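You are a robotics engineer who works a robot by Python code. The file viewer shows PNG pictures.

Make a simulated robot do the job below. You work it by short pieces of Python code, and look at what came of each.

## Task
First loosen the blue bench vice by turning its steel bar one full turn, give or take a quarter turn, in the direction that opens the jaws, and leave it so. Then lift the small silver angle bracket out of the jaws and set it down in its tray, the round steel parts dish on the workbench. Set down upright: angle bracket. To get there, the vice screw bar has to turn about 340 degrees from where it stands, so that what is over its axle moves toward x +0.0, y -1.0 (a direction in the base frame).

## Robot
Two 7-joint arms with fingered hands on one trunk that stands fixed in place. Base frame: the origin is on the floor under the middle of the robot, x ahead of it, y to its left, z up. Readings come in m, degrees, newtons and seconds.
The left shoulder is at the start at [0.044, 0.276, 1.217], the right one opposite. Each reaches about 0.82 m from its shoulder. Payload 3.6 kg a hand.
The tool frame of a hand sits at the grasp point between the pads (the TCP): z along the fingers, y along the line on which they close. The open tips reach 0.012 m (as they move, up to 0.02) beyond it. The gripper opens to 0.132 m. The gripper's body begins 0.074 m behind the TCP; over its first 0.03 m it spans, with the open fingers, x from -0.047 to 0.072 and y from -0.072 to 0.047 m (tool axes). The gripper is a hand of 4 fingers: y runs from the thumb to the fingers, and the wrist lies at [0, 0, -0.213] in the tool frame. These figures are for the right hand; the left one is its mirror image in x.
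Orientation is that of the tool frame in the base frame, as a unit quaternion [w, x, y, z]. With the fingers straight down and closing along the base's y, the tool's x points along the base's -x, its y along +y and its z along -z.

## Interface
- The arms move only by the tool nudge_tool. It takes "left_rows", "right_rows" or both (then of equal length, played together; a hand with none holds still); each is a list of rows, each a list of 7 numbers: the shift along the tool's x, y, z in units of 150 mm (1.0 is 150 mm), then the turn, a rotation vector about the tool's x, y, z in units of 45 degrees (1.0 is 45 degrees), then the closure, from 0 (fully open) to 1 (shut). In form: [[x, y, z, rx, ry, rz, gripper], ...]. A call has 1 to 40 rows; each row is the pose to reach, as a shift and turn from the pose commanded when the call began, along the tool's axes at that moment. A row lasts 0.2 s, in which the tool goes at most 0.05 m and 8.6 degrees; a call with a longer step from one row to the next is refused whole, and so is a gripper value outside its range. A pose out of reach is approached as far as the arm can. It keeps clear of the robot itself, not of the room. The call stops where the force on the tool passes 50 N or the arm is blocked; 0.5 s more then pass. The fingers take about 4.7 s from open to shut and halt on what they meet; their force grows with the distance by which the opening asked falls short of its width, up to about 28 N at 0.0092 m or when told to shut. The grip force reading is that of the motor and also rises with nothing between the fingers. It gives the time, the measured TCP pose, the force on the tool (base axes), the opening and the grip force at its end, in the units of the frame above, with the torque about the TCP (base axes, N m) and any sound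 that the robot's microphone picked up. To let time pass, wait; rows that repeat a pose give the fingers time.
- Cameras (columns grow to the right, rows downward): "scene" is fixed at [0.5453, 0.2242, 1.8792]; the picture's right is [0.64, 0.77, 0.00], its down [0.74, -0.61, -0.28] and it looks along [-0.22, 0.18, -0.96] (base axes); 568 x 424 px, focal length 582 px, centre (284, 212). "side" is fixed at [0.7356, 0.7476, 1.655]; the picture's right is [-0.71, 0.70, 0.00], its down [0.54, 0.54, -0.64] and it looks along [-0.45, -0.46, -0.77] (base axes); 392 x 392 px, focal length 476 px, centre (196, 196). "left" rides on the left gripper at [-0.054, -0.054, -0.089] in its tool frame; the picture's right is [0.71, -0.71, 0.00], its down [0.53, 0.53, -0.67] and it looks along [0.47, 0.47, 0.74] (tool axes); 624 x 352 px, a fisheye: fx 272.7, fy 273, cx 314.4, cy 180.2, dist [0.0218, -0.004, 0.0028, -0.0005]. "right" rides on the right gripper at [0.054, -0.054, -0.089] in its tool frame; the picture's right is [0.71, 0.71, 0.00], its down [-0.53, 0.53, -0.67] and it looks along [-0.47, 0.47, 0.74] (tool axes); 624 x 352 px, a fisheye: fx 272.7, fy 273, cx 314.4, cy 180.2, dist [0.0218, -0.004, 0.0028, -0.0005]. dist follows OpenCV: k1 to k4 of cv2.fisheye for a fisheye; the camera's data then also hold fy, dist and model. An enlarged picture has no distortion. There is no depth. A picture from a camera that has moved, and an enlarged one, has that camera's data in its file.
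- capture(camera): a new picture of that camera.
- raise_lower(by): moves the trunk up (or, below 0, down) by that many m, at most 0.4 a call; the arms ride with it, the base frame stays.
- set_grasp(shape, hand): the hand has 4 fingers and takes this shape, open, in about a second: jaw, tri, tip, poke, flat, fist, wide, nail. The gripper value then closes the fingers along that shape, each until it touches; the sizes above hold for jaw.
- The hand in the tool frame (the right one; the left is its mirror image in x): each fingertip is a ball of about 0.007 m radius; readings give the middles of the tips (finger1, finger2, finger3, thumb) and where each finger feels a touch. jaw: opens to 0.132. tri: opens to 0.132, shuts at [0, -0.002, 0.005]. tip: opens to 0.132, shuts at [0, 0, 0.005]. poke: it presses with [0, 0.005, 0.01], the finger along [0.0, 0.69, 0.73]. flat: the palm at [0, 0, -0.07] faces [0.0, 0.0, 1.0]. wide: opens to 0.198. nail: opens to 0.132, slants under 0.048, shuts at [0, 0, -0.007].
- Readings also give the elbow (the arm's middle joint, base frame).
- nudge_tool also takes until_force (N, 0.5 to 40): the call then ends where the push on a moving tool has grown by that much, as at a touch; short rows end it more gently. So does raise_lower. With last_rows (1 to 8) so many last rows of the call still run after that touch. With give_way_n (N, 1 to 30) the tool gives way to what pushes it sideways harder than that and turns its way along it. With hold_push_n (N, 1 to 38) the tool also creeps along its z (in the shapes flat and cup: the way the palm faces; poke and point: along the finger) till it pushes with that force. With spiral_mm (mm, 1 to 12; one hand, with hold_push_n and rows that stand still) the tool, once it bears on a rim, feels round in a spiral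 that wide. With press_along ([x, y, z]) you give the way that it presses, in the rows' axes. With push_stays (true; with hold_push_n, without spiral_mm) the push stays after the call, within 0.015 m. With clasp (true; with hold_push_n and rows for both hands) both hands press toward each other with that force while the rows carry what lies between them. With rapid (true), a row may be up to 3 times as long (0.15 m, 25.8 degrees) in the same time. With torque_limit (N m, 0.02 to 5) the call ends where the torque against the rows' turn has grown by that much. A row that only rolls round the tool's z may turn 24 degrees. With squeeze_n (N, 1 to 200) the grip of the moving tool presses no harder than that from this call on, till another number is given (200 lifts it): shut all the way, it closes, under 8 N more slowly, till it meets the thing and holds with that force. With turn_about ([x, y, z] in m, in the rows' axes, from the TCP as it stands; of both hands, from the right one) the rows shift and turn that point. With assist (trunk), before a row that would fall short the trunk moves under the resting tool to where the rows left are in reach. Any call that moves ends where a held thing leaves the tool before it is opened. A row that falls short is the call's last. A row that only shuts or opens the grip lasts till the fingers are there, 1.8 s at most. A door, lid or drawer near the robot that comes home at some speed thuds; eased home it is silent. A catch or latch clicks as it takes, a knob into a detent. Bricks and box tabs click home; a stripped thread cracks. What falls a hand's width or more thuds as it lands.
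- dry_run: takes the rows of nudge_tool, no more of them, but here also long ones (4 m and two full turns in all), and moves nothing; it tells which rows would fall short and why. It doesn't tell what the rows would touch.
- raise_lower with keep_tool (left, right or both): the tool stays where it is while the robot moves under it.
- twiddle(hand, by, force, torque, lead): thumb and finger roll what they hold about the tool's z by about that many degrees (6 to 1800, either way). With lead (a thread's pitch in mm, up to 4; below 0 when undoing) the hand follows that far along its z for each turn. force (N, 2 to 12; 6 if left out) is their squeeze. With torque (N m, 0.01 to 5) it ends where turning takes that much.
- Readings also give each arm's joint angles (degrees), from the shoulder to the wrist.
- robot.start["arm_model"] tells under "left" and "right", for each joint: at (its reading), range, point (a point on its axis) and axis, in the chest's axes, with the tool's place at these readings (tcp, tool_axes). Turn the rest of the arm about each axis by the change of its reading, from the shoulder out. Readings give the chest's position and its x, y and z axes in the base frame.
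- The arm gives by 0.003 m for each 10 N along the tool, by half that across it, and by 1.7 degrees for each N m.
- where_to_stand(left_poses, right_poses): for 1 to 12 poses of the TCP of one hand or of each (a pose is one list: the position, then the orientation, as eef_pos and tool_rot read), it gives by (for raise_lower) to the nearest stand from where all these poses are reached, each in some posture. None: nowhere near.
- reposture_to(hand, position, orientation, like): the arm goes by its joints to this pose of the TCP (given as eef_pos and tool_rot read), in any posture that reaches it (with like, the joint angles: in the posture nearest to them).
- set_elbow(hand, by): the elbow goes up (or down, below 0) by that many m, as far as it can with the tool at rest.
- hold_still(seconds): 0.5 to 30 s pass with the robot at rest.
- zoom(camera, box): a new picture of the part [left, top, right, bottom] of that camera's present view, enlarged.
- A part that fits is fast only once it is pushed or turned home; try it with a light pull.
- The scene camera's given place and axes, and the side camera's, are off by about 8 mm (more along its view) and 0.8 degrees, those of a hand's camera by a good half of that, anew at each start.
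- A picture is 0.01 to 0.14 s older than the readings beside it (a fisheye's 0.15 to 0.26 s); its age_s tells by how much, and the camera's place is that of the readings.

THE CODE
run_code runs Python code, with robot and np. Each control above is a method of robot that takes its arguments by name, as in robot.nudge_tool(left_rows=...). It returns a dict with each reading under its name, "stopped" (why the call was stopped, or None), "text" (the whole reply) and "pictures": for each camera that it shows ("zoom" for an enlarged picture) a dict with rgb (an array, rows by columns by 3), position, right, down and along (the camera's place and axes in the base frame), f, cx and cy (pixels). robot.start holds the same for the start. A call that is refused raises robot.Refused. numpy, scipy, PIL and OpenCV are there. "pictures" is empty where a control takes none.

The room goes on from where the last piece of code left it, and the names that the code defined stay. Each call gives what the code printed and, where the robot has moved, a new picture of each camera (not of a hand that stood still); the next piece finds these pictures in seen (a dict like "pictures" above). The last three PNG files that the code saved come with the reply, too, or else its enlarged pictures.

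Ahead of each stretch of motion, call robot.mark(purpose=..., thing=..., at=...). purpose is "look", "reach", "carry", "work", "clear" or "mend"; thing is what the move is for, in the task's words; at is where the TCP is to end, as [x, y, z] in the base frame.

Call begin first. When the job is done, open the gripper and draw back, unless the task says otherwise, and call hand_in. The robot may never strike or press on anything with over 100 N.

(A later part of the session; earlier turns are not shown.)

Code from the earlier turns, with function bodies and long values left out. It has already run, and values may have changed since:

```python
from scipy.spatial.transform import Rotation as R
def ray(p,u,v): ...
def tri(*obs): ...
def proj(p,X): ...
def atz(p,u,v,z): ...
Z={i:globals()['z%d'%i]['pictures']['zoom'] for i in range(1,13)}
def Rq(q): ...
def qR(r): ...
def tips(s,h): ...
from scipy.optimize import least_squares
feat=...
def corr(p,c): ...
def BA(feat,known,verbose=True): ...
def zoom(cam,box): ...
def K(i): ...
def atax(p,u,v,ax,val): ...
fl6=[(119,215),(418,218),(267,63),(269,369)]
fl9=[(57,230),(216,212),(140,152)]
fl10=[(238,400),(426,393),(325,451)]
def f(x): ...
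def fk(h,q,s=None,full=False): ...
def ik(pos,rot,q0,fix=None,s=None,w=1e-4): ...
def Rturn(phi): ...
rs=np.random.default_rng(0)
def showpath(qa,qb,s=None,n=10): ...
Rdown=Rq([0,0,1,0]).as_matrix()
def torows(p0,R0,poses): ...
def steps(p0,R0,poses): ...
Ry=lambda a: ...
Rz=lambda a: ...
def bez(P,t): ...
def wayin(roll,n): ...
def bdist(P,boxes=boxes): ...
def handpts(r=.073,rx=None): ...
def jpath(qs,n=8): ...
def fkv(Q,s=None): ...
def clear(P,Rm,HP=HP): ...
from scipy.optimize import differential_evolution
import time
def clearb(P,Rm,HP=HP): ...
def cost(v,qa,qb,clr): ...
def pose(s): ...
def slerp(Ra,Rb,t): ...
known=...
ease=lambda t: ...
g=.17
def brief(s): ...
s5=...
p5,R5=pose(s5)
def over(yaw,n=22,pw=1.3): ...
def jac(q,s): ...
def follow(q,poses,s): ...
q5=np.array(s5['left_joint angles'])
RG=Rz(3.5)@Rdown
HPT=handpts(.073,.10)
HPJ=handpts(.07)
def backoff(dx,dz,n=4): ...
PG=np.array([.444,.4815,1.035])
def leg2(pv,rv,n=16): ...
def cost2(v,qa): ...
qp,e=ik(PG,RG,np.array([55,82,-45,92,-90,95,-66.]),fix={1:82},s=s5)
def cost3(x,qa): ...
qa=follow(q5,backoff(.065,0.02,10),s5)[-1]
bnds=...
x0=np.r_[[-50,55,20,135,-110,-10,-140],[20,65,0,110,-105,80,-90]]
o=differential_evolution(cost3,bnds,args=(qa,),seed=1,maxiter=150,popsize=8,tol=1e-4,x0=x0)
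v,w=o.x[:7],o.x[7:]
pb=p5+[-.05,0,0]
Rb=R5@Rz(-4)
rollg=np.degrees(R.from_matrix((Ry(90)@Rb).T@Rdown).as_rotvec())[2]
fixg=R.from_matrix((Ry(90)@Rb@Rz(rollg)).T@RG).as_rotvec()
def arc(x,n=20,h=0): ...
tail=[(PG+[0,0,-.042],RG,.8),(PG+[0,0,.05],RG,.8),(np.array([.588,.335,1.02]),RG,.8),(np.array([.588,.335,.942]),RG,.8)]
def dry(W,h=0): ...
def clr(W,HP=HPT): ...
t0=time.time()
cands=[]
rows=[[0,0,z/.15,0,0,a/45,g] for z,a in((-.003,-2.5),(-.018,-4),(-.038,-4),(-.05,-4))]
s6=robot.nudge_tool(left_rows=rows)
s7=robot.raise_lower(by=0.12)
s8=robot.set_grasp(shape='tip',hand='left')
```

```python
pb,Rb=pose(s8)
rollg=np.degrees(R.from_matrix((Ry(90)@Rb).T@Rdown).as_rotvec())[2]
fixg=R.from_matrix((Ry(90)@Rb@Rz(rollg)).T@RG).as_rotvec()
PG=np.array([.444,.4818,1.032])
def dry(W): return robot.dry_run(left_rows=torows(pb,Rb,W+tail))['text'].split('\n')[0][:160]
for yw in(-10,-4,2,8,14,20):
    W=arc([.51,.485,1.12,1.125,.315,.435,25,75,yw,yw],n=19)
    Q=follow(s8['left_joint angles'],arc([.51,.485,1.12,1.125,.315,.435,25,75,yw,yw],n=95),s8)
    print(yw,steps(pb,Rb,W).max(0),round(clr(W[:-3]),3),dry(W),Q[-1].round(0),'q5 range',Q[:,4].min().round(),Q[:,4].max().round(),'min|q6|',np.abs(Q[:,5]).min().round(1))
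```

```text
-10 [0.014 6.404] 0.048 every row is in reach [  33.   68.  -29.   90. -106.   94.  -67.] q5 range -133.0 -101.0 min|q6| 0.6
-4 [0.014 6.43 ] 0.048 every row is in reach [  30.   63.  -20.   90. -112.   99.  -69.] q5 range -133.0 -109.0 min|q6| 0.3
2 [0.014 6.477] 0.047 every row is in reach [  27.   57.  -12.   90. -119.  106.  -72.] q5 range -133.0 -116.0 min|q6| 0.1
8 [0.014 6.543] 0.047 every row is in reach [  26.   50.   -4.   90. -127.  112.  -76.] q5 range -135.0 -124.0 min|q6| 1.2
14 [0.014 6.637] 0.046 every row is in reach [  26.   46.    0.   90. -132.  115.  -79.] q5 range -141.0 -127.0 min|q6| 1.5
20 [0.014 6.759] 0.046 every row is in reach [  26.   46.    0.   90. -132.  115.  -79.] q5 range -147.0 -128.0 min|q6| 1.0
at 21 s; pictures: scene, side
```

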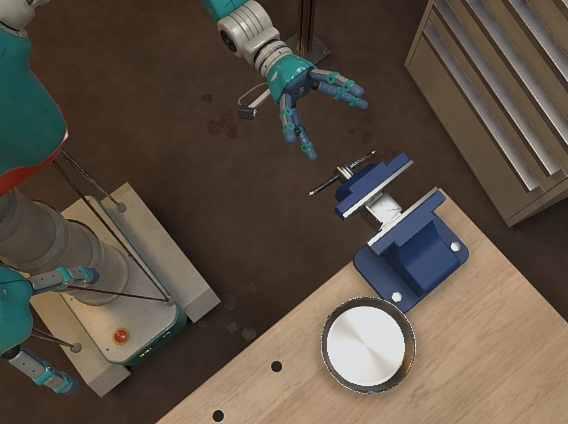

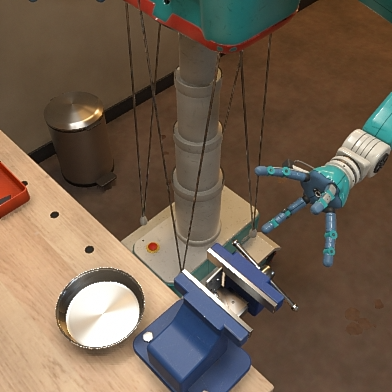

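```python
PG=np.array([.444,.4818,1.036])
W=arc([.51,.484,1.11,1.115,.318,.44,25,80,-2,-2],n=18)
W=[(p,r_,.78) for p,r_,_ in W]
print(steps(pb,Rb,W).max(0),clr(W[:-3]));d=dry(W);print(d);assert d.startswith('every')
robot.mark(purpose='reach',thing='angle bracket',at=[0.444,0.4818,0.994])
s9=robot.nudge_tool(left_rows=torows(pb,Rb,W));brief(s9)
a=zoom('left',[215,30,415,230]);c=zoom('side',[175,205,285,315]);b=zoom('scene',[340,165,440,250])
T9=tips(s9,'left');print(T9)
```

```text
[0.013 7.028] 0.04654970301078429
every row is in reach
{'stopped': None, 'clock': 24.8, 'left_eef_pos': [0.4457, 0.4822, 1.0347], 'left_tool_rot': [0.0, -0.03, 1.0, -0.003], 'left_wrist_force': [0.0, 0.4, -0.3], 'left_ft_torque': [0.0, -0.04, -0.02], 'left_grip_width': 0.0283, 'left_finger_force': 0.0, 'left_shape': 'tip', 'left_fingertips': [[-0.093, 0.0004, -0.0068], [0.0001, 0.0207, 0.0048], [0.0962, 0.0004, -0.009], [-0.0004, -0.02, 0.0045]], 'left_joint angles': [29.1, 62.5, -18.7, 90.2, -112.3, 100.4, -69.0], 'left_elbow': [0.165, 0.5392, 1.207], "left joints allow a turn about the tool's z of": [100.0, -250.0], 'chest position': [0.0015, -0.0002, 1.3172]}
zoom 28
zoom 29
zoom 30
[[0.539 0.488 1.041]
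 [0.444 0.503 1.03 ]
 [0.35  0.477 1.044]
 [0.447 0.462 1.03 ]]
at 25 s; pictures: scene, left, side, 213_zoom.png, 214_zoom.png, 215_zoom.png
```

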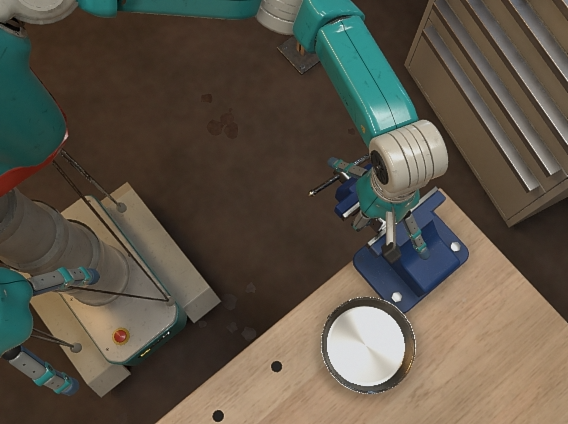

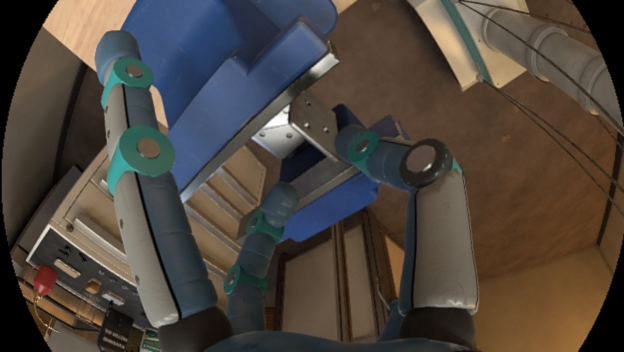

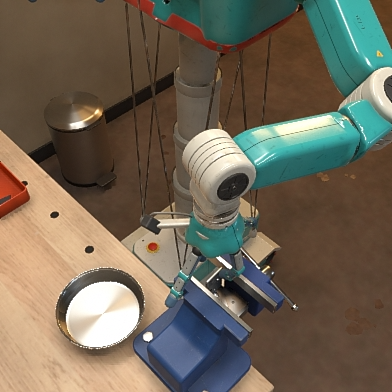

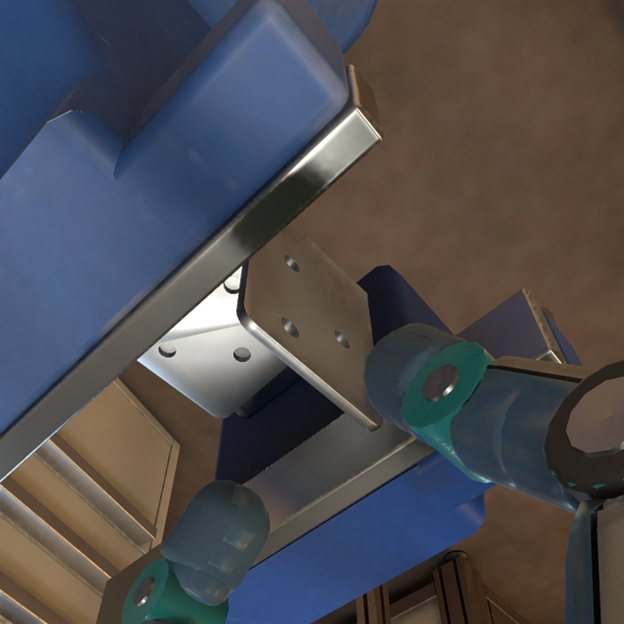

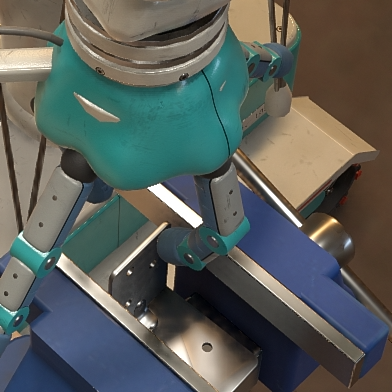

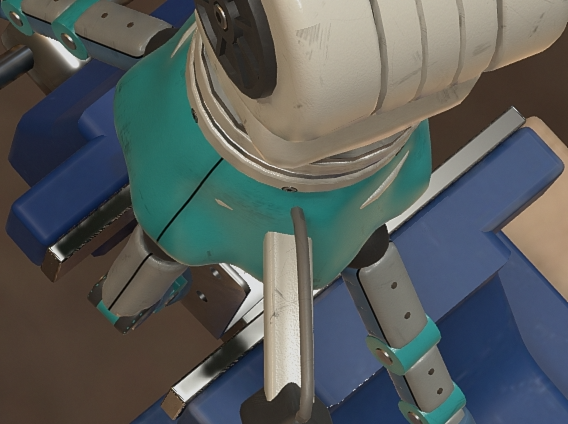

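```python
feat['ball+']+=[(Z[19],475,571)];feat['ball-']+=[(Z[19],146,76)]
feat['fj-']+=[(Z[28],368,123)]
feat['nh1']=[(Z[28],291,327),(Z[26],208,293),(Z[27],108,137)]
feat['nh2']=[(Z[28],342,339),(Z[26],138,252),(Z[27],149,124)]
feat['nh3']=[(Z[28],292,263),(Z[26],183,331),(Z[27],105,197)]
feat['nb1']=[(Z[28],241,354),(Z[26],250,176),(Z[27],248,276)]
feat['nb2']=[(Z[28],167,349),(Z[26],358,188)]
feat['nt-']=[(Z[28],375,428),(Z[26],120,172),(Z[27],174,50)]
feat['nt+']=[(Z[28],242,317),(Z[26],264,318),(Z[27],76,146)]
C,X=BA(feat,known)
print([proj(K(28),t).round() for t in T9])
print(((X['nt-']+X['nt+'])/2).round(4).tolist())
```

```text
scene [-0.006  0.002  0.016] [-0.712  0.109 -0.21 ]
side [-0.005 -0.003  0.004] [ 0.171 -0.357 -0.083]
left [-0.002 -0.002 -0.002] [0.094 0.324 0.167]
right [-0.001 -0.003 -0.001] [ 0.399 -0.032 -0.116]
ball+ [0.352 0.59  0.926] [0.001 0.001 0.001] [[-0.3, -1.4], [1.4, -0.1], [-1.0, 0.0], [0.1, -0.4], [-1.4, -2.0], [-0.3, -1.6]]
ball- [0.354 0.438 0.928] [0.001 0.    0.001] [[-0.6, -1.0], [-1.5, 1.8], [1.7, -0.2], [2.0, 1.0], [-0.6, -0.3]]
mj+ [0.424 0.584 1.006] [0.001 0.001 0.002] [[-0.0, -0.1], [-0.1, 0.0]]
mj- [0.424 0.443 1.005] [0.001 0.001 0.001] [[1.9, -1.0], [-0.4, -0.1], [1.2, -0.6]]
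fj+ [0.475 0.584 1.006] [0.001 0.001 0.002] [[0.2, 0.9], [0.4, -0.2]]
fj- [0.475 0.443 1.006] [0.    0.001 0.001] [[2.0, 1.3], [0.5, -0.4], [1.0, -1.3], [-0.0, 0.4]]
bolt [0.562 0.446 0.903] [0.001 0.001 0.002] [[-0.0, -0.0], [-0.0, 0.0]]
dish [0.588 0.357 0.893] [0.001 0.001 0.002] [[0.2, -0.6], [-0.5, -0.0], [0.8, -0.5]]
h1 [0.522 0.224 0.882] [0.001 0.001 0.002] [[0.0, -0.1], [-0.0, -0.0], [-0.4, -0.1]]
h2 [0.522 0.104 0.883] [0.001 0.001 0.002] [[0.0, -0.1], [0.1, -0.0], [-0.4, -0.1]]
estop [ 0.182 -0.052  0.255] [0.004 0.004 0.01 ] [[0.1, 0.5], [0.3, -0.1]]
bh1 [0.442 0.482 0.979] [0.001 0.001 0.001] [[4.0, -3.2], [-2.6, 0.1], [1.6, 0.0]]
bh2 [0.457 0.482 0.992] [0.001 0.001 0.002] [[-0.4, -1.6], [-0.9, 0.4]]
bbase_h [0.44  0.517 0.947] [0.001 0.001 0.002] [[0.1, 0.3], [0.2, -0.1]]
btop-x [0.432 0.481 1.003] [0.001 0.001 0.002] [[0.5, 2.1], [1.1, -0.5]]
btop+x [0.469 0.483 1.003] [0.001 0.001 0.002] [[0.1, 0.2], [0.1, -0.1]]
nh1 [0.451 0.482 0.991] [0.001 0.001 0.001] [[-0.1, 0.2], [-1.6, -1.2], [-1.1, 0.6]]
nh2 [0.435 0.481 0.977] [0.001 0.001 0.001] [[-0.7, 0.1], [-4.3, -1.7], [-1.2, 0.0]]
nh3 [0.451 0.482 0.962] [0.001 0.001 0.001] [[-0.0, 0.3], [-0.9, 0.9], [-0.5, 0.5]]
nb1 [0.434 0.516 0.946] [0.001 0.001 0.001] [[-0.2, 0.8], [-2.4, 3.6], [0.0, 0.8]]
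nb2 [0.449 0.533 0.942] [0.001 0.002 0.003] [[-0.4, 0.0], [-2.2, -0.2]]
nt- [0.426 0.481 1.002] [0.001 0.001 0.001] [[-0.4, 0.0], [-1.0, 5.2], [2.3, -1.5]]
nt+ [0.463 0.483 1.002] [0.001 0.001 0.001] [[0.6, 0.9], [0.8, 4.9], [-0.8, 2.1]]
[[2.0, 1.9], [0.9, -1.7], [-0.5, -0.4], [3.6, 0.2], [-5.6, -1.9], [-6.4, 5.2], [-2.1, -1.9], [2.7, -3.4], [-0.7, 3.0], [-2.1, 0.6], [3.5, 1.3], [0.2, 0.3], [0.3, -2.1], [0.9, -2.9], [-3.8, 0.7], [-0.3, -0.8], [0.7, -0.2], [2.8, 2.0], [-2.0, -1.3], [-2.4, -0.4]]
[array([-368.,   42.]), array([228., 527.]), array([618., 741.]), array([396., 397.])]
[0.4444, 0.4816, 1.002]
at 25 s; pictures: none, as the robot has not moved
```

```python
def drows(ds,gs,Rm=None):
    Rm=RG if Rm is None else Rm
    if np.isscalar(gs): gs=[gs]*len(ds)
    return [[float(x) for x in Rm.T@np.array(d)/.15]+[0,0,0,float(gg)] for d,gg in zip(ds,gs)]
D=np.array([-.001,-.0004,-.042])
robot.mark(purpose='reach',thing='angle bracket',at=[0.4444,0.4816,0.993])
s10=robot.nudge_tool(left_rows=drows([D*t for t in(.15,.42,.7,.9,1,1)],[.78,.80,.83,.86,.89,1.0]),squeeze_n=20);brief(s10)
a=zoom('left',[215,60,415,260]);c=zoom('side',[175,225,285,335])
```

```text
{'stopped': None, 'clock': 27.5, 'left_eef_pos': [0.4441, 0.4818, 0.9933], 'left_tool_rot': [0.0, -0.03, 1.0, -0.002], 'left_wrist_force': [1.0, 0.3, 0.1], 'left_ft_torque': [-0.05, 0.0, 0.02], 'left_grip_width': 0.0004, 'left_finger_force': 19.8, 'left_shape': 'tip', 'left_fingertips': [[-0.0885, 0.0004, -0.0036], [-0.0004, 0.0049, 0.0038], [0.0861, 0.0005, -0.0014], [0.0003, -0.0049, 0.0042]], 'left_touch': [None, [-0.0003, 0.0013, 0.004], None, [-0.0003, -0.0016, 0.0037]], 'left_joint angles': [26.6, 60.5, -21.1, 88.1, -114.9, 95.4, -70.3], 'left_elbow': [0.1565, 0.5353, 1.1932], "left joints allow a turn about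 the tool's z of": [100.0, -260.0], 'chest position': [0.0016, -0.0003, 1.3172]}
zoom 31
zoom 32
at 27 s; pictures: scene, left, side, 218_zoom.png, 219_zoom.png
```

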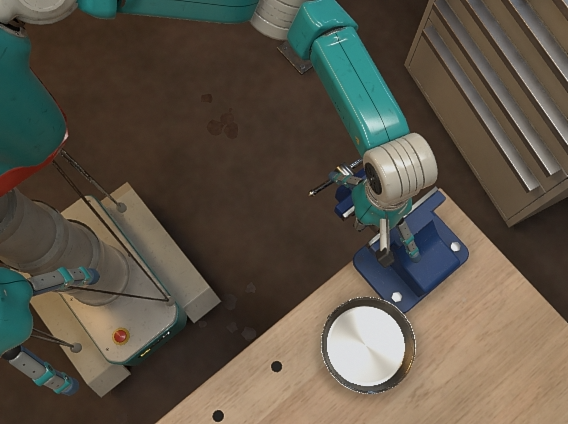

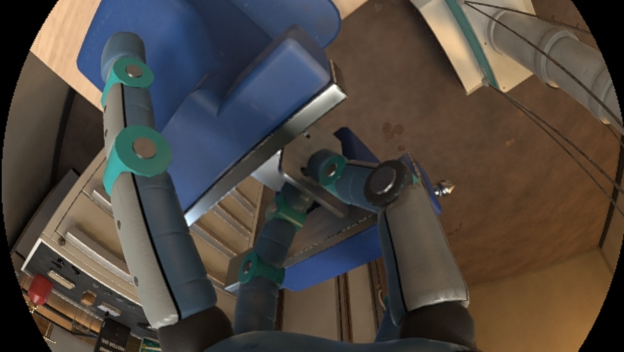

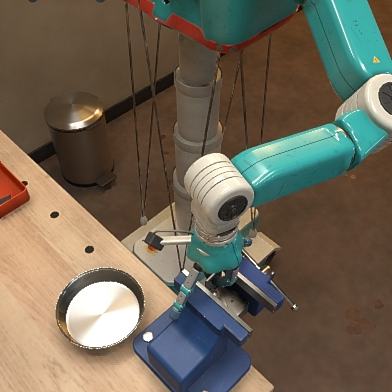

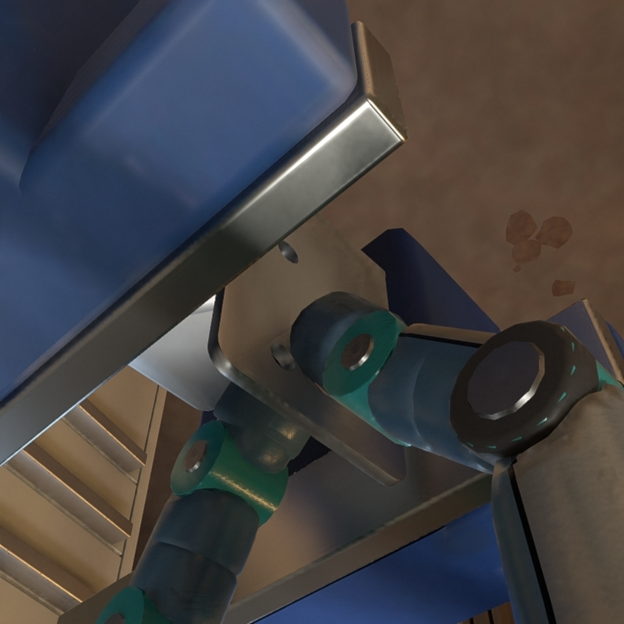

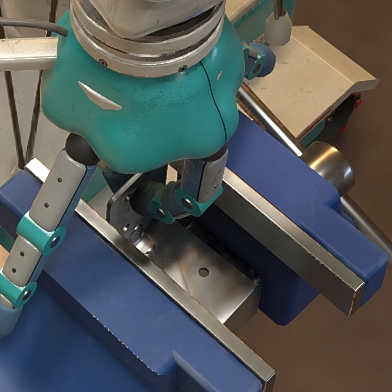

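```python
print('fixed face',atz(K(31),300,215,1.005),atz(K(31),60,417,1.005),'moving face',atz(K(28),380,463,1.005),atz(K(28),280,529,1.005))
pg=np.array([.4441,.4818,.9933])
W=[]
for z in(.004,.010,.017,.025,.035,.045,.055,.065,.076):
    k=min(1,max(0,(z-.002)/.018))
    W.append((pg+[.0026*k,0,z],Rz(3.5-3.6*k)@Rdown,1.0))
robot.mark(purpose='carry',thing='angle bracket',at=[0.588,0.329,0.942])
s11=robot.nudge_tool(left_rows=torows(pg,RG,W),until_force=7);brief(s11)
cmd=W[-1][:2]
a=zoom('left',[215,60,415,260]);c=zoom('side',[165,195,285,315])
```

```text
fixed face [0.472 0.459 1.005] [0.471 0.506 1.005] moving face [0.42  0.484 1.005] [0.419 0.514 1.005]
{'stopped': None, 'clock': 30.9, 'left_eef_pos': [0.4462, 0.4813, 1.0682], 'left_tool_rot': [-0.002, -0.003, 1.0, -0.003], 'left_wrist_force': [0.3, -0.2, -0.1], 'left_ft_torque': [0.01, 0.0, 0.01], 'left_grip_width': 0.0, 'left_finger_force': 19.9, 'left_shape': 'tip', 'left_fingertips': [[-0.081, 0.0006, 0.0017], [-0.0004, 0.0049, 0.0038], [0.0824, 0.0002, 0.0008], [0.0003, -0.0049, 0.0042]], 'left_touch': [None, [0.0001, 0.0015, 0.0043], None, [0.0004, -0.0008, 0.0046]], 'left_joint angles': [33.0, 67.1, -21.4, 91.3, -106.7, 101.2, -70.3], 'left_elbow': [0.1668, 0.5541, 1.2369], "left joints allow a turn about the tool's z of": [100.0, -250.0], 'chest position': [0.0017, -0.0002, 1.3169]}
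zoom 33
zoom 34
at 31 s; pictures: scene, left, side, 222_zoom.png, 223_zoom.png
```

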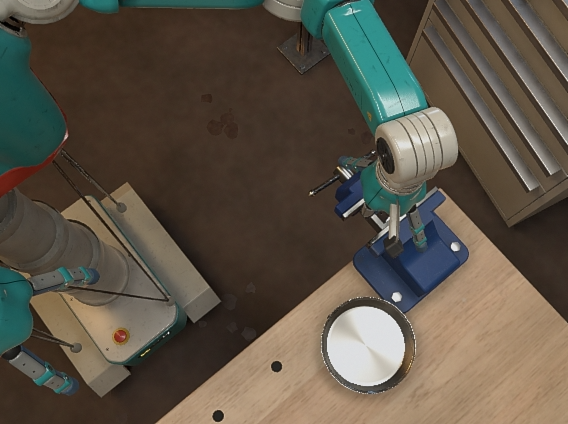

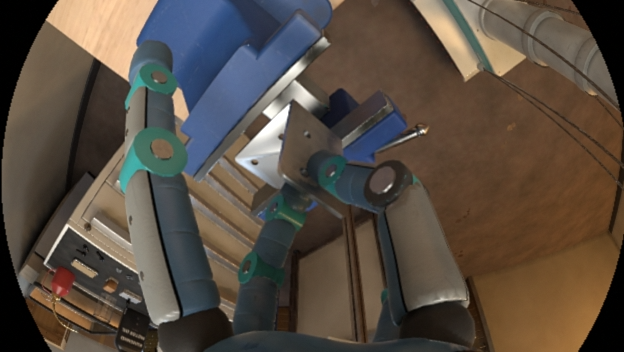

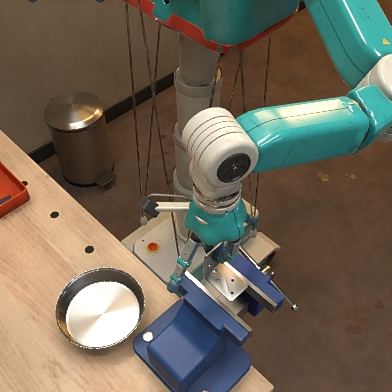

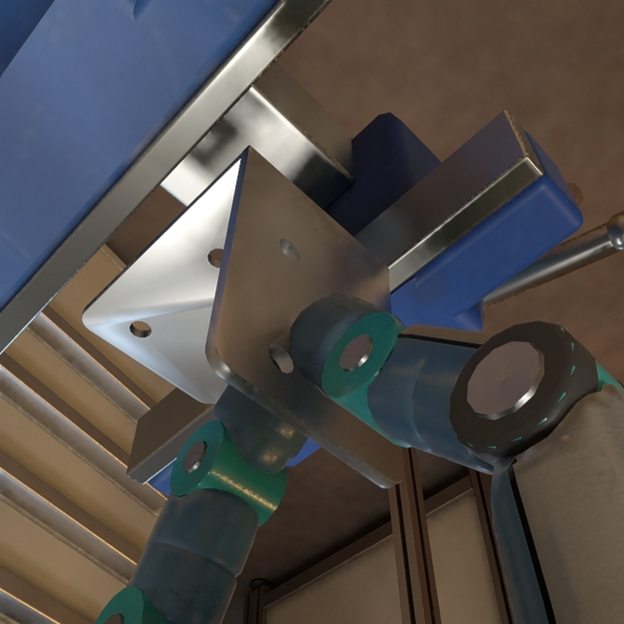

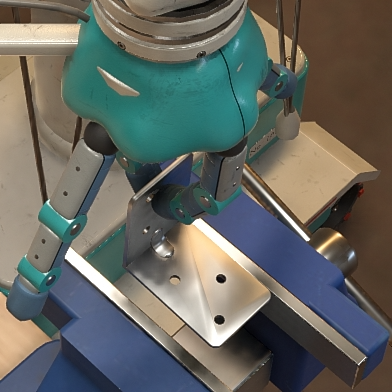

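```python
pc,Rc=cmd
PD=np.array([.588,.328,.955])
W=[(bez([pc,[.49,.43,1.095],[.588,.328,1.11],[.588,.328,1.02],PD],t),Rc,1.0) for t in [.35*u+.65*ease(u) for u in np.linspace(0,1,15)[1:]]]
BP=np.array([[x,y,.05] for x in(-.021,.021) for y in(-.002,.03,.06)])
print(steps(pc,Rc,W).max(0),[w[0].round(3).tolist() for w in W])
jb=[([.38,.44,.97],[.51,.59,1.007]),([.47,.47,.89],[.59,.56,.96])]
print(min(bdist(w[0]+BP@w[1].T,jb) for w in W))
d=robot.dry_run(left_rows=torows(pc,Rc,W+[(PD-[0,0,.02],Rc,1.0)]))['text'];print(d);assert d.startswith('every')
robot.mark(purpose='carry',thing='angle bracket',at=[0.588,0.328,0.942])
s12=robot.nudge_tool(left_rows=torows(pc,Rc,W));brief(s12)
if s12['stopped'] is None:
    s13=robot.nudge_tool(left_rows=[[0,0,z/.15,0,0,0,1] for z in(.004,.007,.009,.011,.013,.015,.017,.019)],until_force=3);brief(s13)
a=zoom('left',[115,0,435,290]);c=zoom('side',[40,240,170,370])
```

```text
[0.03 0.  ] [[0.453, 0.474, 1.073], [0.464, 0.462, 1.077], [0.479, 0.445, 1.082], [0.497, 0.425, 1.086], [0.517, 0.403, 1.086], [0.537, 0.382, 1.081], [0.555, 0.363, 1.072], [0.569, 0.348, 1.057], [0.578, 0.338, 1.038], [0.584, 0.332, 1.017], [0.587, 0.329, 0.996], [0.588, 0.328, 0.978], [0.588, 0.328, 0.964], [0.588, 0.328, 0.955]]
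0.015752609172121623
every row is in reach
left fingertips at the last pose, as now bent (base frame): [[0.668, 0.327, 0.934], [0.587, 0.332, 0.932], [0.504, 0.327, 0.935], [0.587, 0.322, 0.932]]
{'stopped': None, 'clock': 34.1, 'left_eef_pos': [0.5882, 0.3278, 0.9561], 'left_tool_rot': [-0.002, -0.003, 1.0, -0.003], 'left_wrist_force': [-0.6, -0.1, -0.1], 'left_ft_torque': [0.0, 0.0, -0.01], 'left_grip_width': 0.0, 'left_finger_force': 20.0, 'left_shape': 'tip', 'left_fingertips': [[-0.0749, 0.0001, 0.0039], [-0.0004, 0.0049, 0.0038], [0.0824, 0.0002, 0.0008], [0.0003, -0.0049, 0.0042]], 'left_touch': [None, [0.0003, 0.0021, 0.0042], None, [0.0002, -0.0014, 0.0038]], 'left_joint angles': [58.5, 34.4, -47.5, 47.2, -116.2, 84.5, -72.2], 'left_elbow': [0.3066, 0.3904, 1.2097], "left joints allow a turn about the tool's z of": [100.0, -260.0], 'chest position': [0.001, -0.0, 1.3152]}
{'stopped': "stopped in row 7 (left hand): the force on the tool changed by as much as was asked; the commanded pose now lies on the row's line, as far along as the tool got", 'clock': 36.0, 'left_eef_pos': [0.5877, 0.3277, 0.9451], 'left_tool_rot': [-0.002, -0.003, 1.0, -0.002], 'left_wrist_force': [-0.1, 0.3, 0.1], 'left_ft_torque': [0.03, 0.03, -0.03], 'left_grip_width': 0.0, 'left_finger_force': 20.0, 'left_shape': 'tip', 'left_fingertips': [[-0.0749, 0.0001, 0.0039], [-0.0004, 0.0049, 0.0038], [0.0824, 0.0002, 0.0008], [0.0003, -0.0049, 0.0042]], 'left_touch': [None, [-0.0001, 0.0013, 0.0042], None, [-0.0001, -0.0011, 0.0038]], 'left_joint angles': [58.2, 33.4, -48.1, 45.3, -116.4, 82.9, -72.9], 'left_elbow': [0.3055, 0.3855, 1.2072], "left joints allow a turn about the tool's z of": [100.0, -260.0], 'chest position': [0.0007, -0.0001, 1.3152], 'stopped in row 7 (left hand)': "the force on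 the tool changed by as much as was asked; the commanded pose now lies on the row's line, as far along as the tool got"}
zoom 35
zoom 36
at 36 s; pictures: scene, left, side, 228_zoom.png, 229_zoom.png
```

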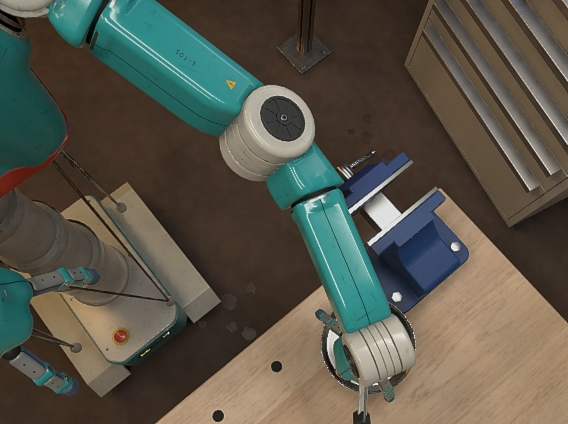

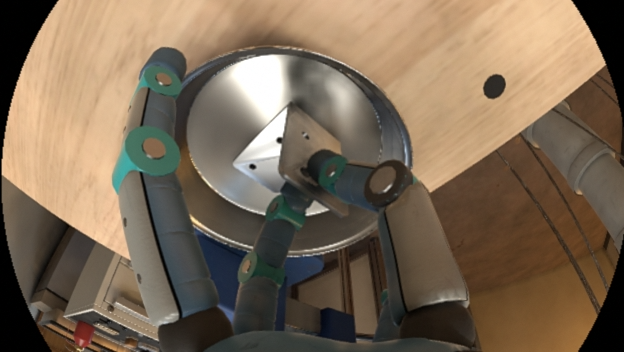

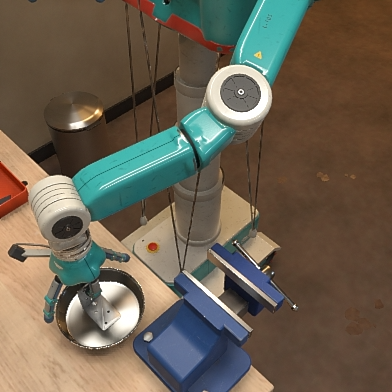

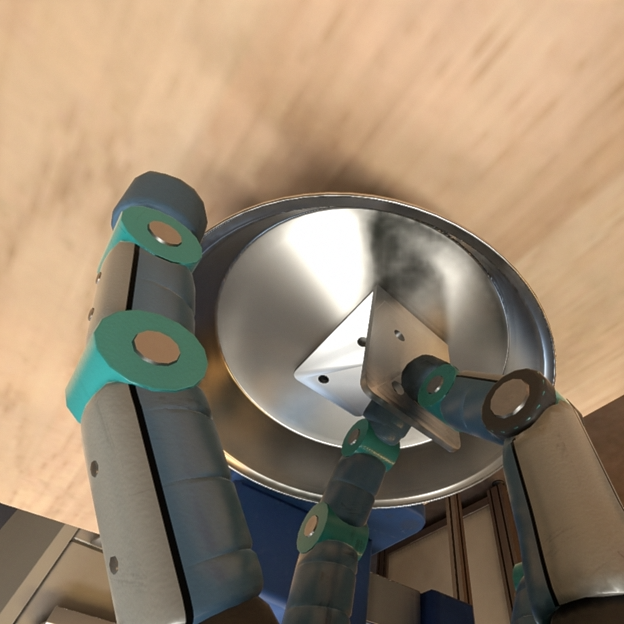

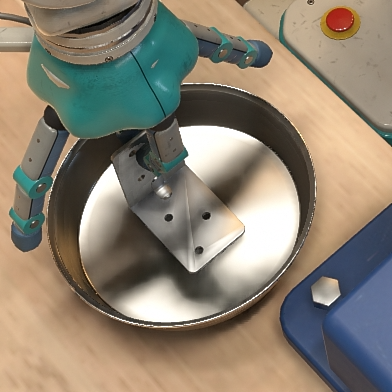

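```python
print(tri((K(35),323,379),(K(36),199,250)),tri((K(35),363,341),(K(36),168,217)),'outer corner',tri((K(35),377,286),(K(36),128,207)))
obs=((6,fl6),(9,fl9),(10,fl10),(35,[(217,320),(345,208),(509,335),(300,439),(250,240)]),(36,[(79,230),(299,215),(205,126)]))
def f(x): return [np.linalg.norm(atz(K(i),u,v,x[2])[:2]-x[:2])-x[3] for i,pts in obs for u,v in pts]
s=least_squares(f,[.587,.358,.89,.07]);print('floor',s.x.round(4).tolist(),np.abs(s.fun).max())
```

```text
(array([0.596, 0.376, 0.898]), array([0., 0.])) (array([0.596, 0.348, 0.898]), array([0., 0.])) outer corner (array([0.609, 0.326, 0.897]), array([0., 0.]))
floor [0.5885, 0.357, 0.8947, 0.0629] 0.001496570102785269
at 36 s; pictures: none, as the robot has not moved
```

```python
pe,Re=pose(s13)
END=np.array([.50,.27,1.10])
W=[(pe,Re,.85)]+[(bez([pe,pe+[0,0,.10],[.56,.31,1.09],END],t),Re,max(0,.85-.065*(i+1))) for i,t in enumerate([.4*u+.6*ease(u) for u in np.linspace(0,1,15)[1:]])]
rows=torows(pe,Re,W);d=robot.dry_run(left_rows=rows)['text'];print(d);assert d.startswith('every')
robot.mark(purpose='clear',thing='angle bracket',at=[float(x) for x in END])
s14=robot.nudge_tool(left_rows=rows);brief(s14)
a=zoom('side',[45,255,155,365]);b=zoom('scene',[295,130,445,250]);c=zoom('side',[175,225,315,365])
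```

```text
every row is in reach
left fingertips at the last pose, as now bent (base frame): [[0.573, 0.27, 1.095], [0.498, 0.275, 1.095], [0.415, 0.27, 1.098], [0.498, 0.265, 1.095]]
{'stopped': None, 'clock': 40.2, 'left_eef_pos': [0.4982, 0.2695, 1.0982], 'left_tool_rot': [-0.001, -0.003, 1.0, -0.002], 'left_wrist_force': [-0.3, -0.1, 0.3], 'left_ft_torque': [0.02, 0.03, -0.04], 'left_grip_width': 0.1299, 'left_finger_force': 0.1, 'left_shape': 'tip', 'left_fingertips': [[-0.0954, -0.0001, -0.0078], [-0.0001, 0.072, 0.0049], [0.0952, 0.0002, -0.0092], [0.0003, -0.0729, 0.005]], 'left_joint angles': [61.4, 51.1, -48.3, 91.9, -102.2, 100.8, -42.0], 'left_elbow': [0.286, 0.4611, 1.2628], "left joints allow a turn about the tool's z of": [130.0, -220.0], 'chest position': [0.0008, 0.0001, 1.3148]}
zoom 37
zoom 38
zoom 39
at 40 s; pictures: scene, left, side, 233_zoom.png, 234_zoom.png, 235_zoom.png
```

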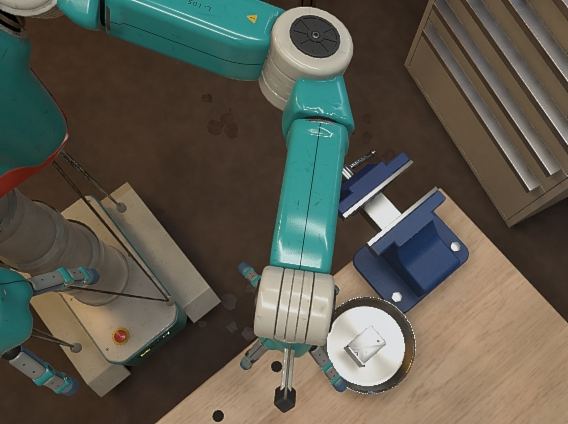

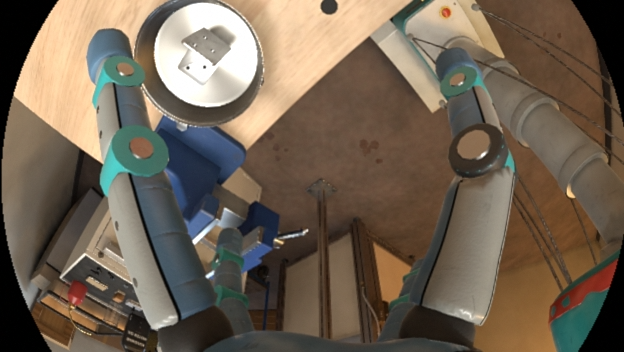

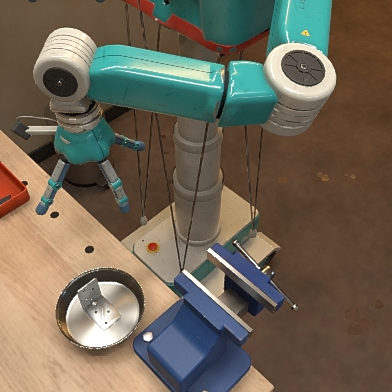

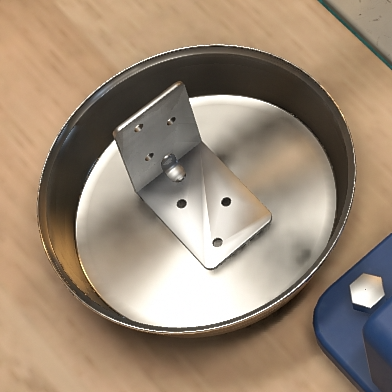

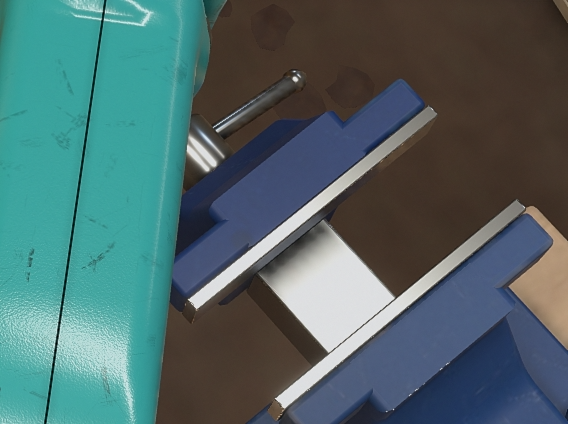

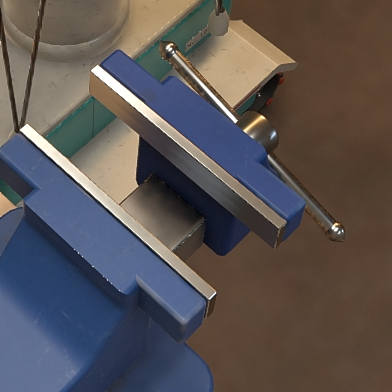

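```python
bp,e=tri((K(38),294,80),(K(39),336,232));bm=atax(K(39),168,50,0,bp[0]);d=bp-bm
d0=X['ball+']-X['ball-']
print(bp,bm,e,'turn',360+np.degrees(np.arctan2(d[2],d[1])-np.arctan2(d0[2],d0[1])))
```

```text
[0.348 0.585 0.903] [0.348 0.441 0.95 ] [0. 0.] turn 342.3361819503666
at 40 s; pictures: none, as the robot has not moved
```

Request:
hand_in()

```text
Handed in.
```

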